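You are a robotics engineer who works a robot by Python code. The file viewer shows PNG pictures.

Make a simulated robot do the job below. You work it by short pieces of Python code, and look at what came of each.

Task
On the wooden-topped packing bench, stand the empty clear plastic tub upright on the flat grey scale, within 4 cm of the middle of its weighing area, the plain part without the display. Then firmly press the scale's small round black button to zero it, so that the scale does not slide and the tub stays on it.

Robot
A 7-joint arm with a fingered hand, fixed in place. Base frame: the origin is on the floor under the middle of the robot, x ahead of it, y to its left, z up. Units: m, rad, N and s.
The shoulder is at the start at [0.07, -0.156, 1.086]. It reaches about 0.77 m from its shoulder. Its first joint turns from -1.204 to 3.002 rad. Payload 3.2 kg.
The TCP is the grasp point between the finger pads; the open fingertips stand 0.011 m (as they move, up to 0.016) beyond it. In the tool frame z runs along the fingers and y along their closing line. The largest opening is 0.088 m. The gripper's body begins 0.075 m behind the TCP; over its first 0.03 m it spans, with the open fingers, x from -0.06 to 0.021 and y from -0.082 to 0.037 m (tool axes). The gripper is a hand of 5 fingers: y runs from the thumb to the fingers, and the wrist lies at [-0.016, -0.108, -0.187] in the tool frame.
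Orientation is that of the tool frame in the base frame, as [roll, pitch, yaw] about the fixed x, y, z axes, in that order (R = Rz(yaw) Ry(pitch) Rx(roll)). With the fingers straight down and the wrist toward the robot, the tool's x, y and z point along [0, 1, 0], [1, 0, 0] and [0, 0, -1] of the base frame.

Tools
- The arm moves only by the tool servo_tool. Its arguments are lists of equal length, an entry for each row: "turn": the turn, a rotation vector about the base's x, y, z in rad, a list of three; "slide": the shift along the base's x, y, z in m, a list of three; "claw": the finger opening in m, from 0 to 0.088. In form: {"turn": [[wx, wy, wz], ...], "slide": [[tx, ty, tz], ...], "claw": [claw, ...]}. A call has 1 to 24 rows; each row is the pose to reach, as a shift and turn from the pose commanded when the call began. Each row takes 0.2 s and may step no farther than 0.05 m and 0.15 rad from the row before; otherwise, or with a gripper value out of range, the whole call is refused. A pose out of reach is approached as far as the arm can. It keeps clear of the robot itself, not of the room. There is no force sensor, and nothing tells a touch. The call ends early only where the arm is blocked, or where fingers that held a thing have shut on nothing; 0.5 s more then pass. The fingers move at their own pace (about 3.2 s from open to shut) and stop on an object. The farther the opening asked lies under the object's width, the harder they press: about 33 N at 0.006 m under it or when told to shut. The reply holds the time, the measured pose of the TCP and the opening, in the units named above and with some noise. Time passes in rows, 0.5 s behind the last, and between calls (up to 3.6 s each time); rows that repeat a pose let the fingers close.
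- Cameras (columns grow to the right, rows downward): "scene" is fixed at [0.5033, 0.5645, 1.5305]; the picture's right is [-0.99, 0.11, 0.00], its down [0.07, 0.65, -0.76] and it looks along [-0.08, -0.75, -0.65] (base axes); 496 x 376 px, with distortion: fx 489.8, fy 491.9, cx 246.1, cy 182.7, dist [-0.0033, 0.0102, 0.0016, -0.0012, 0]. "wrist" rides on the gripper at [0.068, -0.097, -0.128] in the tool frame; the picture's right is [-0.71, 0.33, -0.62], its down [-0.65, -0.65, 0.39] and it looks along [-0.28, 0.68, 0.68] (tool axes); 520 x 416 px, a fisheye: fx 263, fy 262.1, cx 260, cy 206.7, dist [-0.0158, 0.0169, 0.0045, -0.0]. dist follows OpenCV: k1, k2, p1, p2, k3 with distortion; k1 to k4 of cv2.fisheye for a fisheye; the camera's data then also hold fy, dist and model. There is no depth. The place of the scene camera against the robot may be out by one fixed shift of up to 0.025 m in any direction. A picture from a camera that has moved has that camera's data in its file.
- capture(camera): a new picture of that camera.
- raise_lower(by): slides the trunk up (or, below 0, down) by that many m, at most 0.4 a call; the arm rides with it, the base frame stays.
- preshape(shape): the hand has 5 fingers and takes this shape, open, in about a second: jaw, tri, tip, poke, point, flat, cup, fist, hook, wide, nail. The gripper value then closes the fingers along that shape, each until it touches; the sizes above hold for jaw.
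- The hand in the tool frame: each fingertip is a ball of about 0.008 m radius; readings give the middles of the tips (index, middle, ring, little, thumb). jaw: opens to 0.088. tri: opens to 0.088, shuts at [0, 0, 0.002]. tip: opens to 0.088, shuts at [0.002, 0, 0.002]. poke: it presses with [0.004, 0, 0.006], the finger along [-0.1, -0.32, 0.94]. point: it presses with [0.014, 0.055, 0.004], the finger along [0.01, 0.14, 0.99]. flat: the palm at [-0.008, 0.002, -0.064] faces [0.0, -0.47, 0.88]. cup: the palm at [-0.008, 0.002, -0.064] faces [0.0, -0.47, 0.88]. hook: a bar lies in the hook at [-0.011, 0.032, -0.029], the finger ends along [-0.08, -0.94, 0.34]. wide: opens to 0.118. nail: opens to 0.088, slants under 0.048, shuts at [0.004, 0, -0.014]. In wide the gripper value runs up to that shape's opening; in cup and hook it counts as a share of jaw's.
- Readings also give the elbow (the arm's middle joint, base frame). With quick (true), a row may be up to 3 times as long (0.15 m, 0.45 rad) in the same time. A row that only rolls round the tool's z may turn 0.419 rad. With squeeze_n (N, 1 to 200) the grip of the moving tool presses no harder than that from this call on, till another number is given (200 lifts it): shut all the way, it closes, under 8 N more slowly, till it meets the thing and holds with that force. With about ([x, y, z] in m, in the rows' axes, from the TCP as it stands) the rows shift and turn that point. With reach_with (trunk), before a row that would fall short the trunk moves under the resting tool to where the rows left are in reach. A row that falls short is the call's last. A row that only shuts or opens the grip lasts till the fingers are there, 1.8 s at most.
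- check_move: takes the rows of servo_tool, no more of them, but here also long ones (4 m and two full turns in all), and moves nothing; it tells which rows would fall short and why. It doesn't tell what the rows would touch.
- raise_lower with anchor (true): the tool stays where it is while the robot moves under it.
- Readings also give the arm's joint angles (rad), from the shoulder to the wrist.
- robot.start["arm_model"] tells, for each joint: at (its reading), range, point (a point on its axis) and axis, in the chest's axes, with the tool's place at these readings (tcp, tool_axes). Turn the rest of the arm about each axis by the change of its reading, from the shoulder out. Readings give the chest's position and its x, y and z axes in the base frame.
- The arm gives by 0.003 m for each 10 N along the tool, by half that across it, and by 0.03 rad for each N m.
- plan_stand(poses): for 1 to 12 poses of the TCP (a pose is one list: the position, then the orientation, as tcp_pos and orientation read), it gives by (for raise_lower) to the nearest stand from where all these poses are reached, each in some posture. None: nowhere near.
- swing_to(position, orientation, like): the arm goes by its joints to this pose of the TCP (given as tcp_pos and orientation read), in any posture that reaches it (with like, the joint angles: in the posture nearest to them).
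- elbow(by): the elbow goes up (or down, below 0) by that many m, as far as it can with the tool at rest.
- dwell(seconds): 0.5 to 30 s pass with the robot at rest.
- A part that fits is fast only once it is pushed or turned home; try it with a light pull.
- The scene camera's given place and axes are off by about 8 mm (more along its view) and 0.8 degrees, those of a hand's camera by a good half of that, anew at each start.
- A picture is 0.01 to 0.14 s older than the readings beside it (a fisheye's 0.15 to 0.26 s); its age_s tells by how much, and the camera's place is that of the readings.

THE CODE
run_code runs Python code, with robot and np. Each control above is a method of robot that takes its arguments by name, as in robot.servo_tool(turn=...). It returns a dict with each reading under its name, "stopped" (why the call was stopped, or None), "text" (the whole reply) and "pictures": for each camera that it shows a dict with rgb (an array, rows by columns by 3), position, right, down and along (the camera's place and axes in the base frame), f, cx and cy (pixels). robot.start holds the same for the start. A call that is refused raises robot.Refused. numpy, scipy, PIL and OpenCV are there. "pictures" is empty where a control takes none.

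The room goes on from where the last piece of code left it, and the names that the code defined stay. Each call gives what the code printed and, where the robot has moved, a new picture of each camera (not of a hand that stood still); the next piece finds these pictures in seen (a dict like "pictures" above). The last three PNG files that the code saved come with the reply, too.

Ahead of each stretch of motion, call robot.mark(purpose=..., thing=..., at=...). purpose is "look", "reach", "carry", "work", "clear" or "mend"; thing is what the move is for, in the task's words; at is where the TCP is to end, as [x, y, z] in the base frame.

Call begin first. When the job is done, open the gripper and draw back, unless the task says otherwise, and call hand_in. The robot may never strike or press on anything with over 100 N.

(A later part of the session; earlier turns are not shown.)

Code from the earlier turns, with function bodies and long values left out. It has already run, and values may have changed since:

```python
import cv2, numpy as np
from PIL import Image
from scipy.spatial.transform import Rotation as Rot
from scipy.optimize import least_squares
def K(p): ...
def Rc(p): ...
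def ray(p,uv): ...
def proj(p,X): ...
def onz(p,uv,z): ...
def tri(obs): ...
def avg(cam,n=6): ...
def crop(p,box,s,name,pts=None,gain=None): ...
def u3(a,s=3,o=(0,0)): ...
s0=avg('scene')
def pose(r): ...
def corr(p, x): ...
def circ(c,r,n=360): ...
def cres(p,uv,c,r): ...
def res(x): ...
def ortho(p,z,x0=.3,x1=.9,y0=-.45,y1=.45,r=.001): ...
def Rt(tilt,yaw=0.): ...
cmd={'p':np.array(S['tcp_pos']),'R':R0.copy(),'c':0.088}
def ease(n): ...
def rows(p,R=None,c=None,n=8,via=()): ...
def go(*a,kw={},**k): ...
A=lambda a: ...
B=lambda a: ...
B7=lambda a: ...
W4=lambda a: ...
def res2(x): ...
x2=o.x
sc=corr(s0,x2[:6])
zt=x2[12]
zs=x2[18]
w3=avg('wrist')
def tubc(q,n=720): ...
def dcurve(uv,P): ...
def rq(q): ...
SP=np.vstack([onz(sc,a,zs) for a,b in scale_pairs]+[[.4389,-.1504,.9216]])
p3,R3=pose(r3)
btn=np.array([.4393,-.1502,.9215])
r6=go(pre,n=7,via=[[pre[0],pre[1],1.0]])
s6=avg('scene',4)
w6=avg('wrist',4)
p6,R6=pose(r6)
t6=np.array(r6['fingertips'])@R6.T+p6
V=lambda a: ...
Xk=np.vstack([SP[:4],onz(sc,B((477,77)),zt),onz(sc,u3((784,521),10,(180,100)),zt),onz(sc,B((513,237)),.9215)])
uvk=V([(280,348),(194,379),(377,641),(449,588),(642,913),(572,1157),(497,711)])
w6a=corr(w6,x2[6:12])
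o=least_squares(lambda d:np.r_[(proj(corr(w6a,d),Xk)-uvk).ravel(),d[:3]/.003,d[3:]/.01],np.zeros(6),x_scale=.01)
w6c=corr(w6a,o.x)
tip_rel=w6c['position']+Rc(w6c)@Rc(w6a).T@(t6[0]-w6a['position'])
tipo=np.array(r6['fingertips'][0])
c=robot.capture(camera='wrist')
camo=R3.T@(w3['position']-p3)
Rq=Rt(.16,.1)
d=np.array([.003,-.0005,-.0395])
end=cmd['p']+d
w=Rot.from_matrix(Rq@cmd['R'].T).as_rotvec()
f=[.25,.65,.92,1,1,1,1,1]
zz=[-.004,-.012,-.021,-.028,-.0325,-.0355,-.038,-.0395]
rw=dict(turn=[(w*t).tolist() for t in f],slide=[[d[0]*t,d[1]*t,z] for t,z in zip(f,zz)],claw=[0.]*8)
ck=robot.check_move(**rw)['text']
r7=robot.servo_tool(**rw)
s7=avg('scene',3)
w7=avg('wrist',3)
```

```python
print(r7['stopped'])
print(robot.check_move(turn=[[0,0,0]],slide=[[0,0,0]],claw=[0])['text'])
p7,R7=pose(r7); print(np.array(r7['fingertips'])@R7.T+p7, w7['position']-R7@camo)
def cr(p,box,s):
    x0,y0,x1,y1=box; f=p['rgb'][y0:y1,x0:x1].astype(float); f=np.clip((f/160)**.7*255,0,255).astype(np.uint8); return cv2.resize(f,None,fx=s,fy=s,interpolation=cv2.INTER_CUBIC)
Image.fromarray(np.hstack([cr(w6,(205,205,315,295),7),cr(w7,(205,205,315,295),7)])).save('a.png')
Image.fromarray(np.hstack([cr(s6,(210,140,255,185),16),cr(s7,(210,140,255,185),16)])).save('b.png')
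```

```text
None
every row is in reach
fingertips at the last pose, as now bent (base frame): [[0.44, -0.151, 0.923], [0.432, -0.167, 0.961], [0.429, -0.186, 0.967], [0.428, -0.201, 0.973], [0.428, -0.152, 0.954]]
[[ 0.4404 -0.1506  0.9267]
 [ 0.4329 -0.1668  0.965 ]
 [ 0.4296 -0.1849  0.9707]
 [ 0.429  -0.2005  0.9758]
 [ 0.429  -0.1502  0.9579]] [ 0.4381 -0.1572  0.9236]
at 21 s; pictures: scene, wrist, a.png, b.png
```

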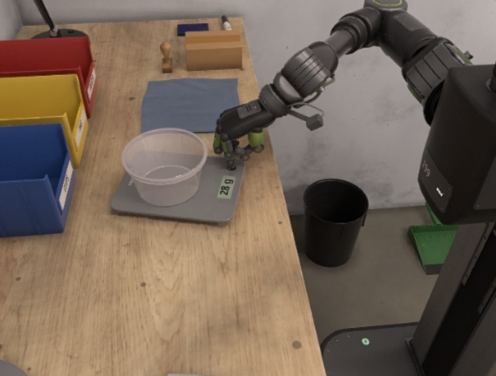

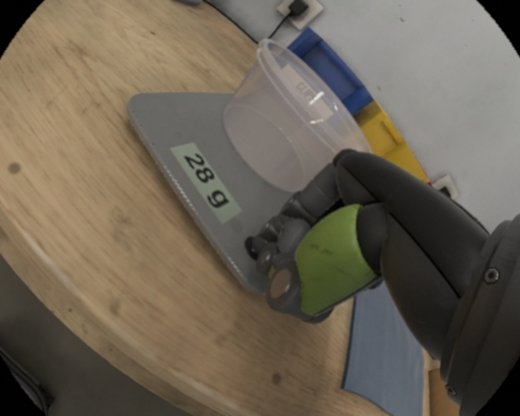

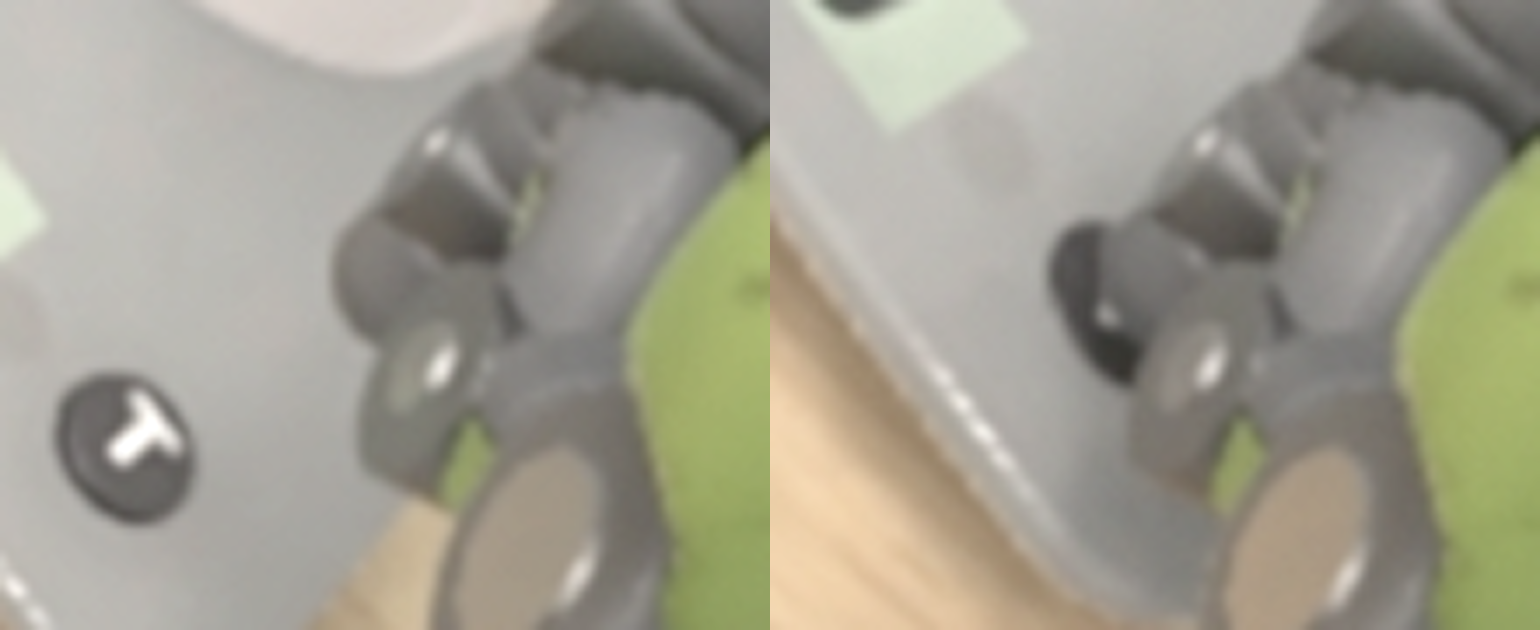

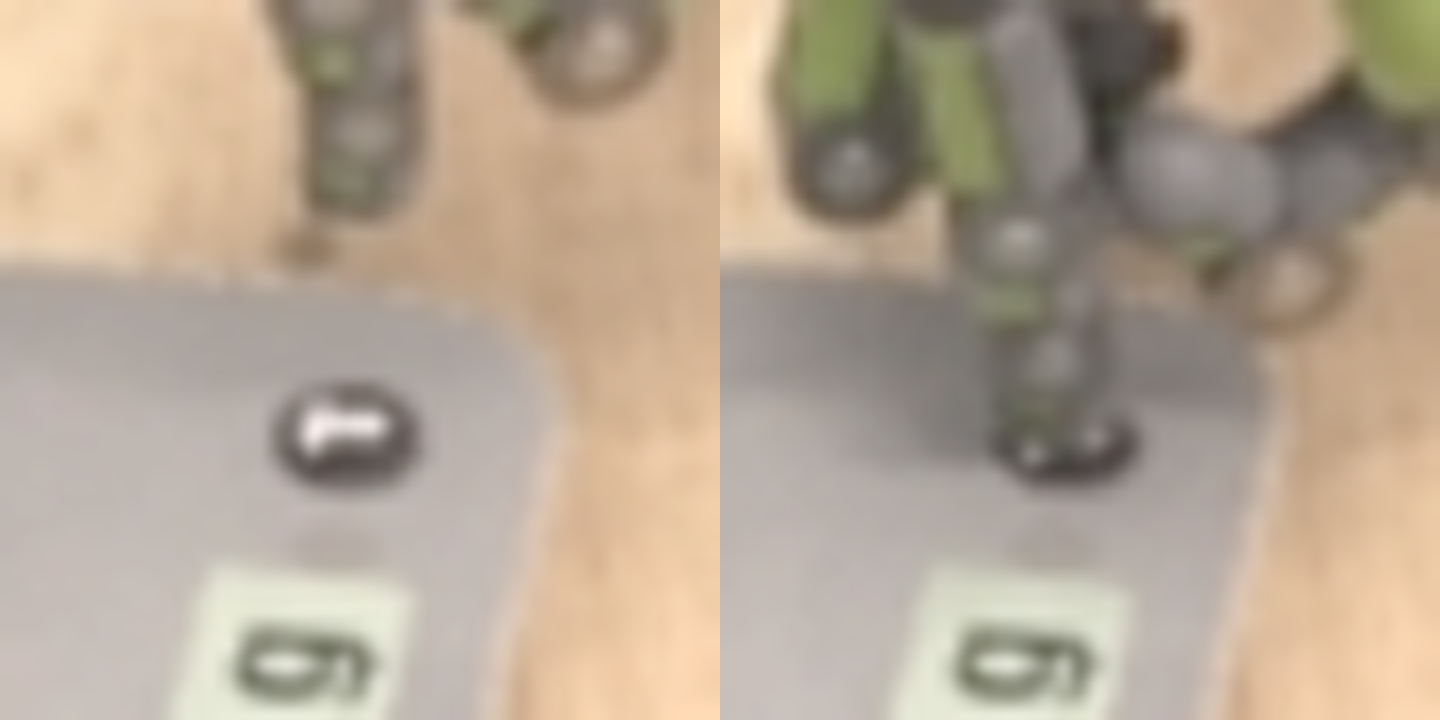

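```python
end=cmd['p']+[0,0,-.0025]
robot.mark(purpose='work',thing="scale's small round black button",at=end.tolist())
r8=go(end,n=2)
s8=avg('scene',2);w8=avg('wrist',2)
Image.fromarray(np.hstack([cr(w7,(160,135,315,305),4),cr(w8,(160,135,315,305),4)])).save('a.png')
```

```text
t: 22.0
tcp_pos: [0.4388, -0.1556, 0.9247]
orientation: [2.976, -0.006, 1.673]
opening: 0.0
shape: poke
fingertips: [[0.0048, 0.002, -0.0016], [-0.0105, -0.0009, -0.0409], [-0.0281, -0.005, -0.0474], [-0.0436, -0.0063, -0.0528], [0.0064, -0.0042, -0.0342]]
joint angles: [2.304, 1.593, 0.86, 2.485, 0.946, 1.058, -2.18]
elbow: [0.0951, -0.4063, 1.0822]
joints allow a turn about the tool's z of: [5.585, -0.349]
trunk travel left (down, up): [-0.711, 0.129]
chest position: [-0.0004, -0.0018, 1.0852]
chest axes: [[1.0, 0.0, 0.0011], [-0.0001, 1.0, 0.0009], [-0.0011, -0.0009, 1.0]]
at 22 s; pictures: scene, wrist, a.png
```

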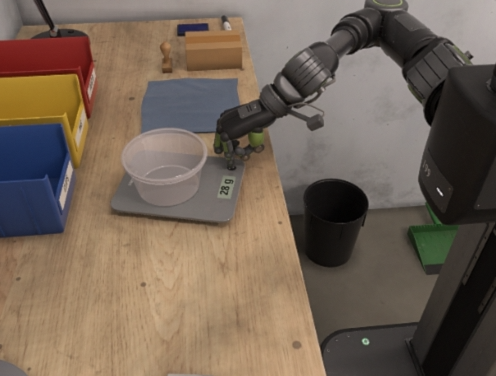

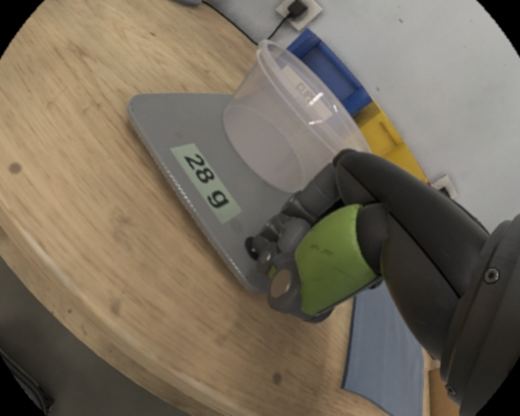

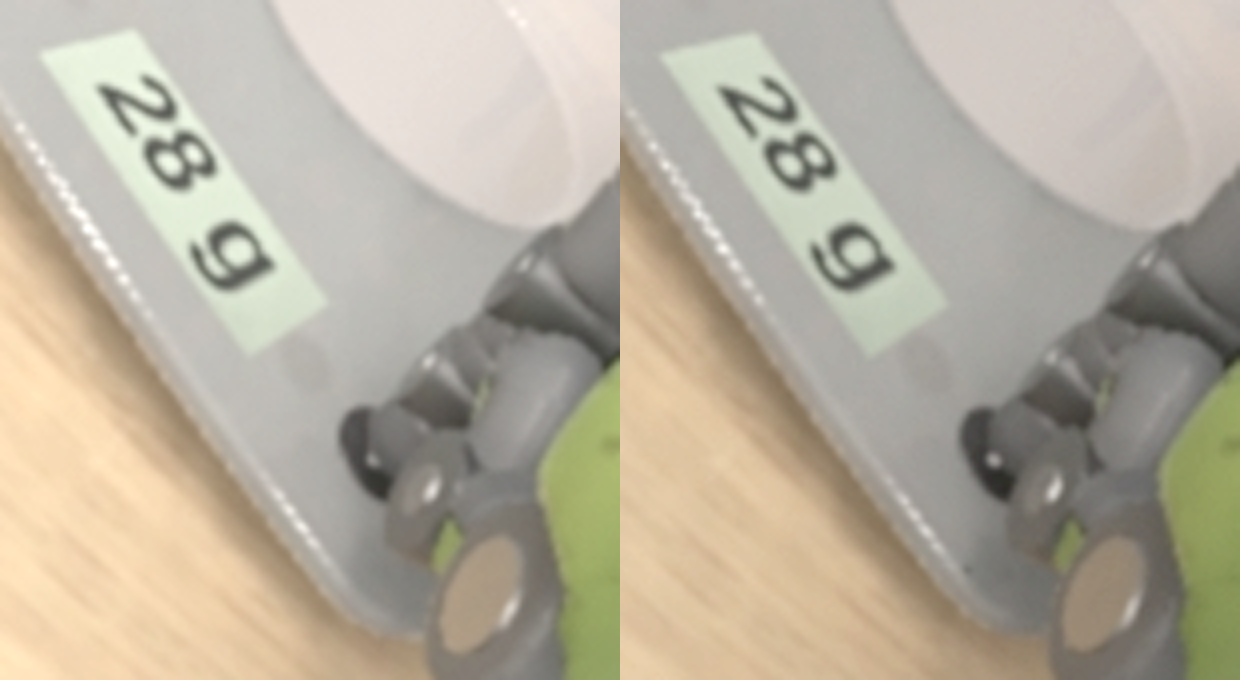

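```python
end=cmd['p']+[0,0,.05]
ck=robot.check_move(**rows(end,n=5)[0])['text']; print(ck); assert 'every row' in ck
robot.mark(purpose='clear',thing="scale's small round black button",at=end.tolist())
r9=go(end,n=5)
w9=avg('wrist',2)
crop(w9,(100,90,380,400),3,'b.png')
```

```text
every row is in reach
fingertips at the last pose, as now bent (base frame): [[0.44, -0.151, 0.97], [0.432, -0.167, 1.008], [0.429, -0.186, 1.015], [0.428, -0.201, 1.02], [0.428, -0.152, 1.002]]
t: 23.4
tcp_pos: [0.4388, -0.1551, 0.9699]
orientation: [2.987, -0.004, 1.671]
opening: 0.0
shape: poke
fingertips: [[0.0038, 0.0013, -0.001], [-0.0105, -0.0009, -0.0409], [-0.0281, -0.005, -0.0474], [-0.0436, -0.0063, -0.0528], [0.0064, -0.0042, -0.0342]]
joint angles: [2.403, 1.557, 0.953, 2.463, 1.14, 1.155, -2.236]
elbow: [0.1029, -0.4043, 1.0916]
joints allow a turn about the tool's z of: [5.585, -0.349]
trunk travel left (down, up): [-0.711, 0.129]
chest position: [-0.0003, -0.0023, 1.0846]
chest axes: [[1.0, 0.0, -0.0002], [0.0, 1.0, 0.0015], [0.0002, -0.0015, 1.0]]
at 23 s; pictures: scene, wrist, b.png
```

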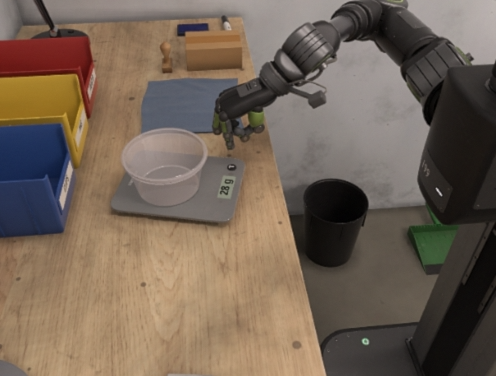

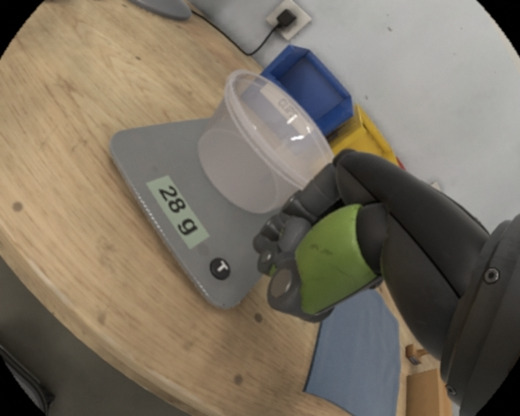

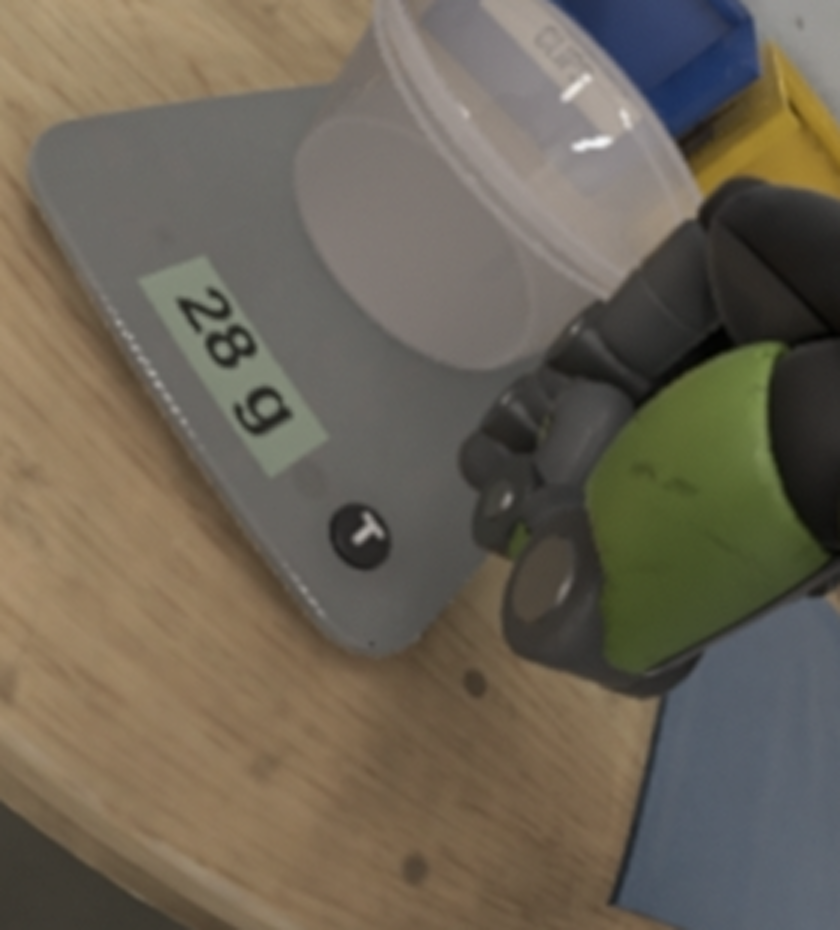

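```python
r=robot.dwell(seconds=1.5); print(r['text'])
w10=avg('wrist',4); s10=avg('scene',4)
Image.fromarray(np.hstack([cr(w6,(195,240,255,300),10),cr(w10,(195,240,255,300),10)])).save('a.png')
Image.fromarray(np.hstack([cr(s_,(218,152,246,180),16) for s_ in (s6,s7,s8,s10)])).save('b.png')
```

```text
t: 24.9
tcp_pos: [0.4389, -0.1551, 0.9698]
orientation: [2.987, -0.004, 1.671]
opening: 0.0
shape: poke
fingertips: [[0.0038, 0.0013, -0.001], [-0.0105, -0.0009, -0.0409], [-0.0281, -0.005, -0.0474], [-0.0436, -0.0063, -0.0528], [0.0064, -0.0042, -0.0342]]
joint angles: [2.402, 1.557, 0.953, 2.463, 1.138, 1.155, -2.234]
elbow: [0.1029, -0.4043, 1.0916]
trunk travel left (down, up): [-0.711, 0.129]
chest position: [-0.0003, -0.0023, 1.0846]
chest axes: [[1.0, 0.0, -0.0002], [0.0, 1.0, 0.0015], [0.0002, -0.0015, 1.0]]
at 25 s; pictures: scene, wrist, a.png, b.png
```

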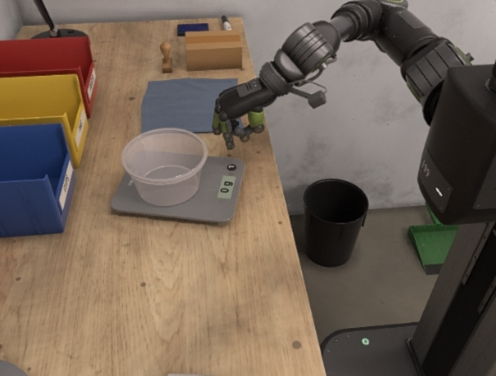

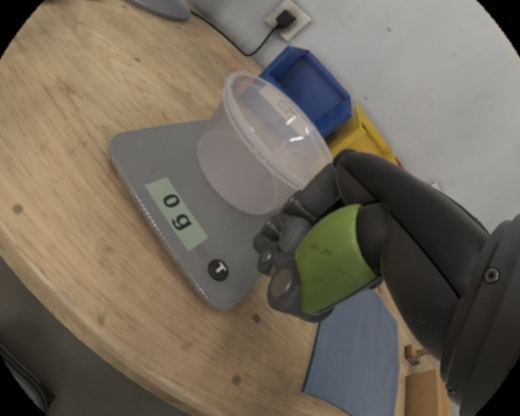

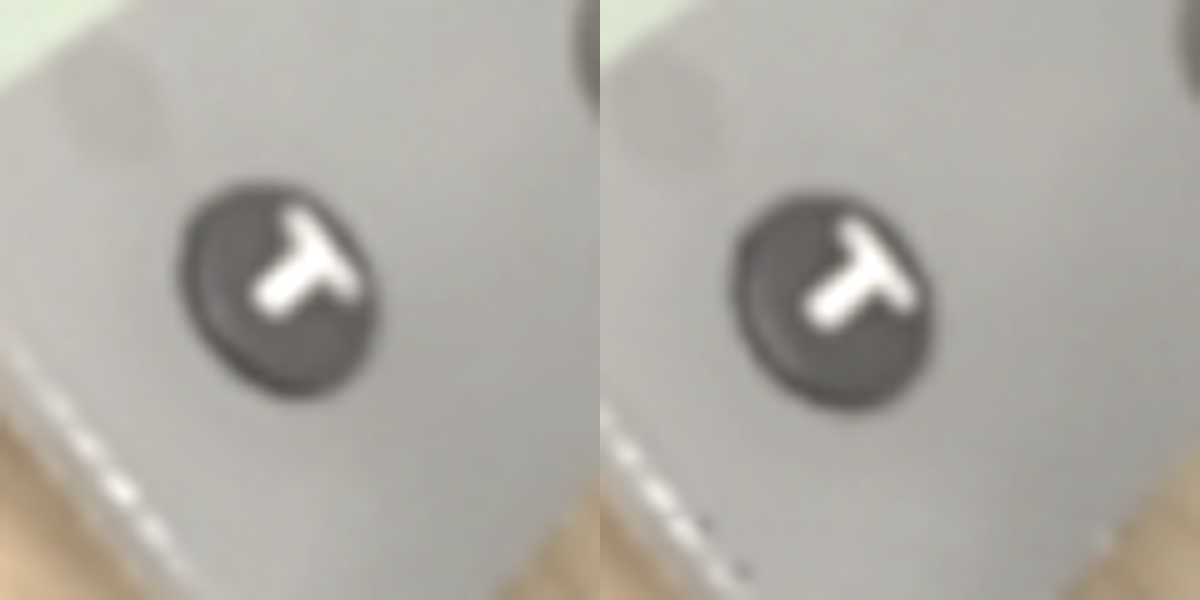

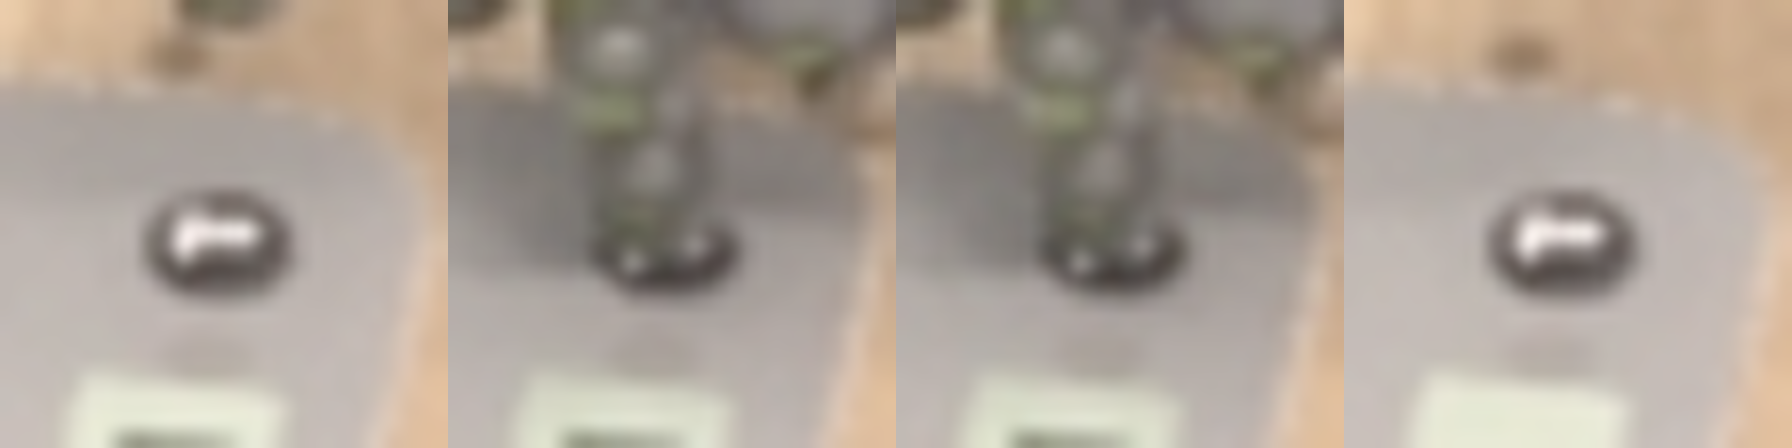

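```python
end=np.array([.41,-.15,1.11]); kw=dict(R=Rt(.08,.1),n=8,via=[[cmd['p'][0],cmd['p'][1],1.05]])
ck=robot.check_move(**rows(end,**kw)[0])['text']; print(ck); assert 'every row' in ck
robot.mark(purpose='clear',thing="flat grey scale",at=end.tolist())
go(end,**kw)
print(robot.preshape(shape='jaw')['text'])
sf=avg('scene',4)
bb=u3([(215,810),(270,858),(350,876),(440,865),(520,820),(560,770),(260,675),(343,638),(420,630),(490,645)],6,(105,60))
o=least_squares(lambda c:cres(sc,bb,(c[0],c[1],zs+.002),x2[17]),[.555,-.115]); print(o.x,np.linalg.norm(o.x-[.5515,-.1226]))
a,b=tubc(np.r_[o.x,zs,0,0],40)
crop(sf,(95,110,275,240),6,'a.png',proj(sc,np.vstack([a,b,SP[:4],[.5515,-.1226,zs]])))
Image.fromarray(np.hstack([s0['rgb'],sf['rgb']])).save('b.png')
```

```text
every row is in reach
fingertips at the last pose, as now bent (base frame): [[0.412, -0.149, 1.111], [0.407, -0.164, 1.15], [0.405, -0.182, 1.157], [0.404, -0.197, 1.162], [0.402, -0.148, 1.144]]
t: 26.8
tcp_pos: [0.4103, -0.1542, 1.1095]
orientation: [3.065, -0.007, 1.672]
opening: 0.0
shape: poke
fingertips: [[0.0038, 0.0013, -0.001], [-0.0105, -0.0009, -0.0409], [-0.0281, -0.005, -0.0474], [-0.0436, -0.0063, -0.0528], [0.0064, -0.0042, -0.0342]]
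joint angles: [2.669, 1.34, 1.203, 2.215, 1.684, 1.466, -2.36]
elbow: [0.1176, -0.3912, 1.152]
joints allow a turn about the tool's z of: [2.618, -0.524]
trunk travel left (down, up): [-0.711, 0.129]
chest position: [-0.0003, -0.0023, 1.0846]
chest axes: [[1.0, 0.0, -0.0002], [0.0, 1.0, 0.0015], [0.0002, -0.0015, 1.0]]
t: 27.7
tcp_pos: [0.4106, -0.1542, 1.1091]
orientation: [3.065, -0.007, 1.672]
opening: 0.0859
shape: jaw
fingertips: [[0.0079, 0.0474, -0.0011], [-0.01, 0.044, 0.0047], [-0.0281, 0.0417, 0.0021], [-0.0463, 0.0402, -0.0162], [-0.0001, -0.0482, 0.0032]]
joint angles: [2.667, 1.34, 1.203, 2.215, 1.682, 1.466, -2.36]
elbow: [0.1176, -0.3912, 1.152]
trunk travel left (down, up): [-0.711, 0.129]
chest position: [-0.0003, -0.0023, 1.0846]
chest axes: [[1.0, 0.0, -0.0002], [0.0, 1.0, 0.0015], [0.0002, -0.0015, 1.0]]
[ 0.5548 -0.1121] 0.01098628197340085
at 28 s; pictures: scene, wrist, a.png, b.png
```

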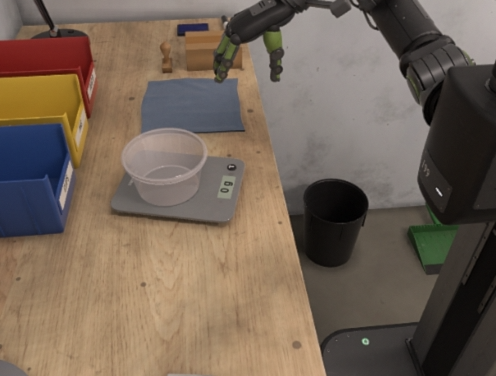

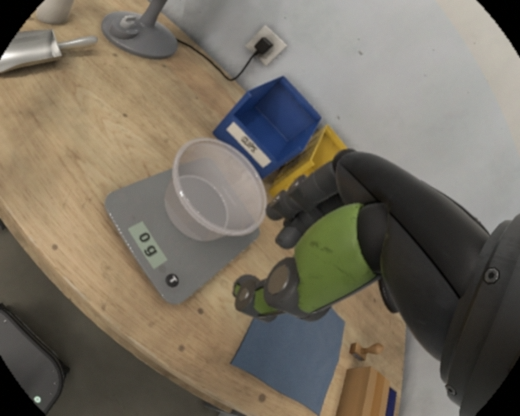

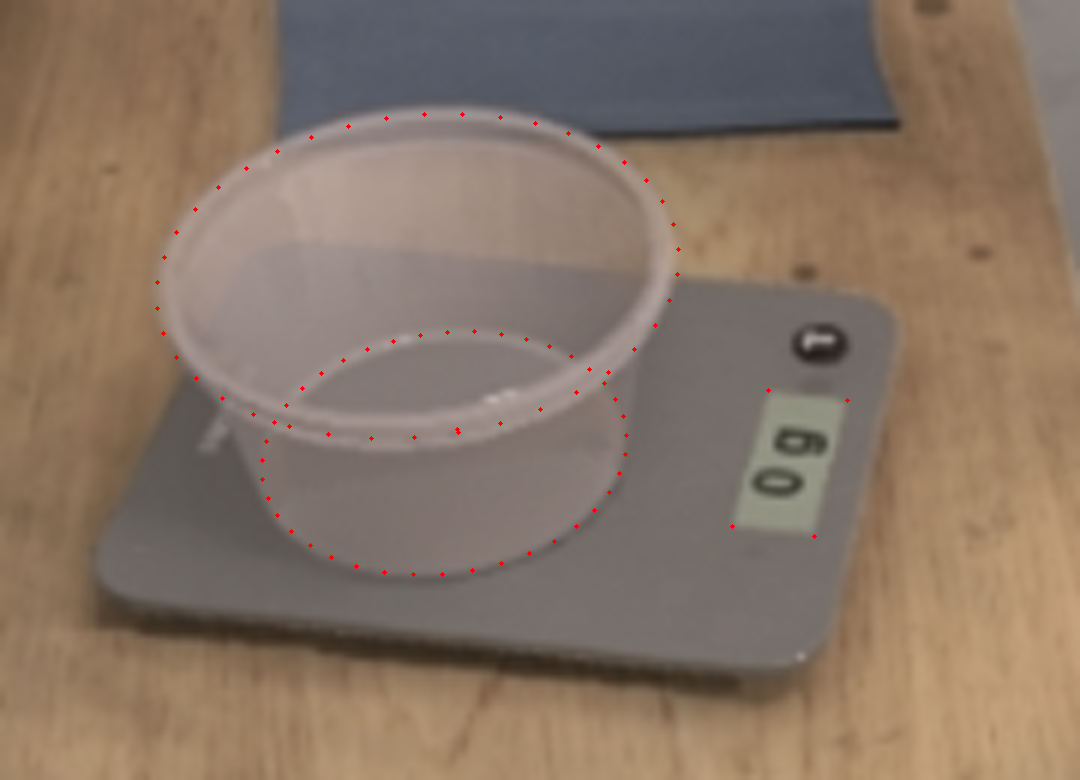

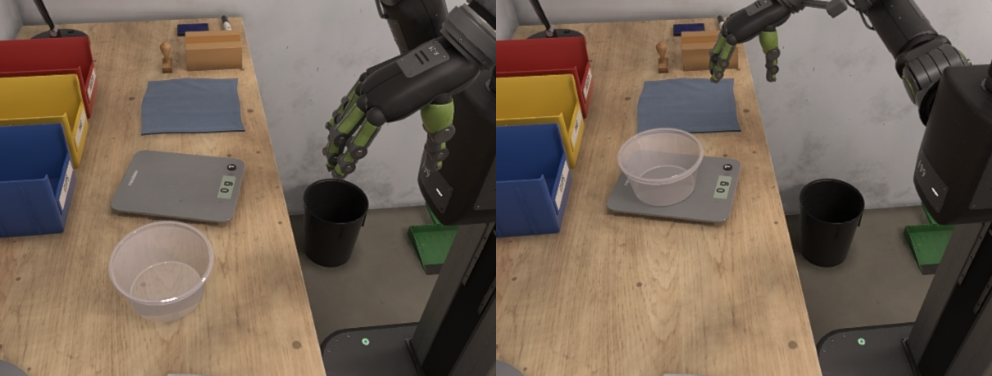

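Request:
hand_in()

```text
Handed in.
```

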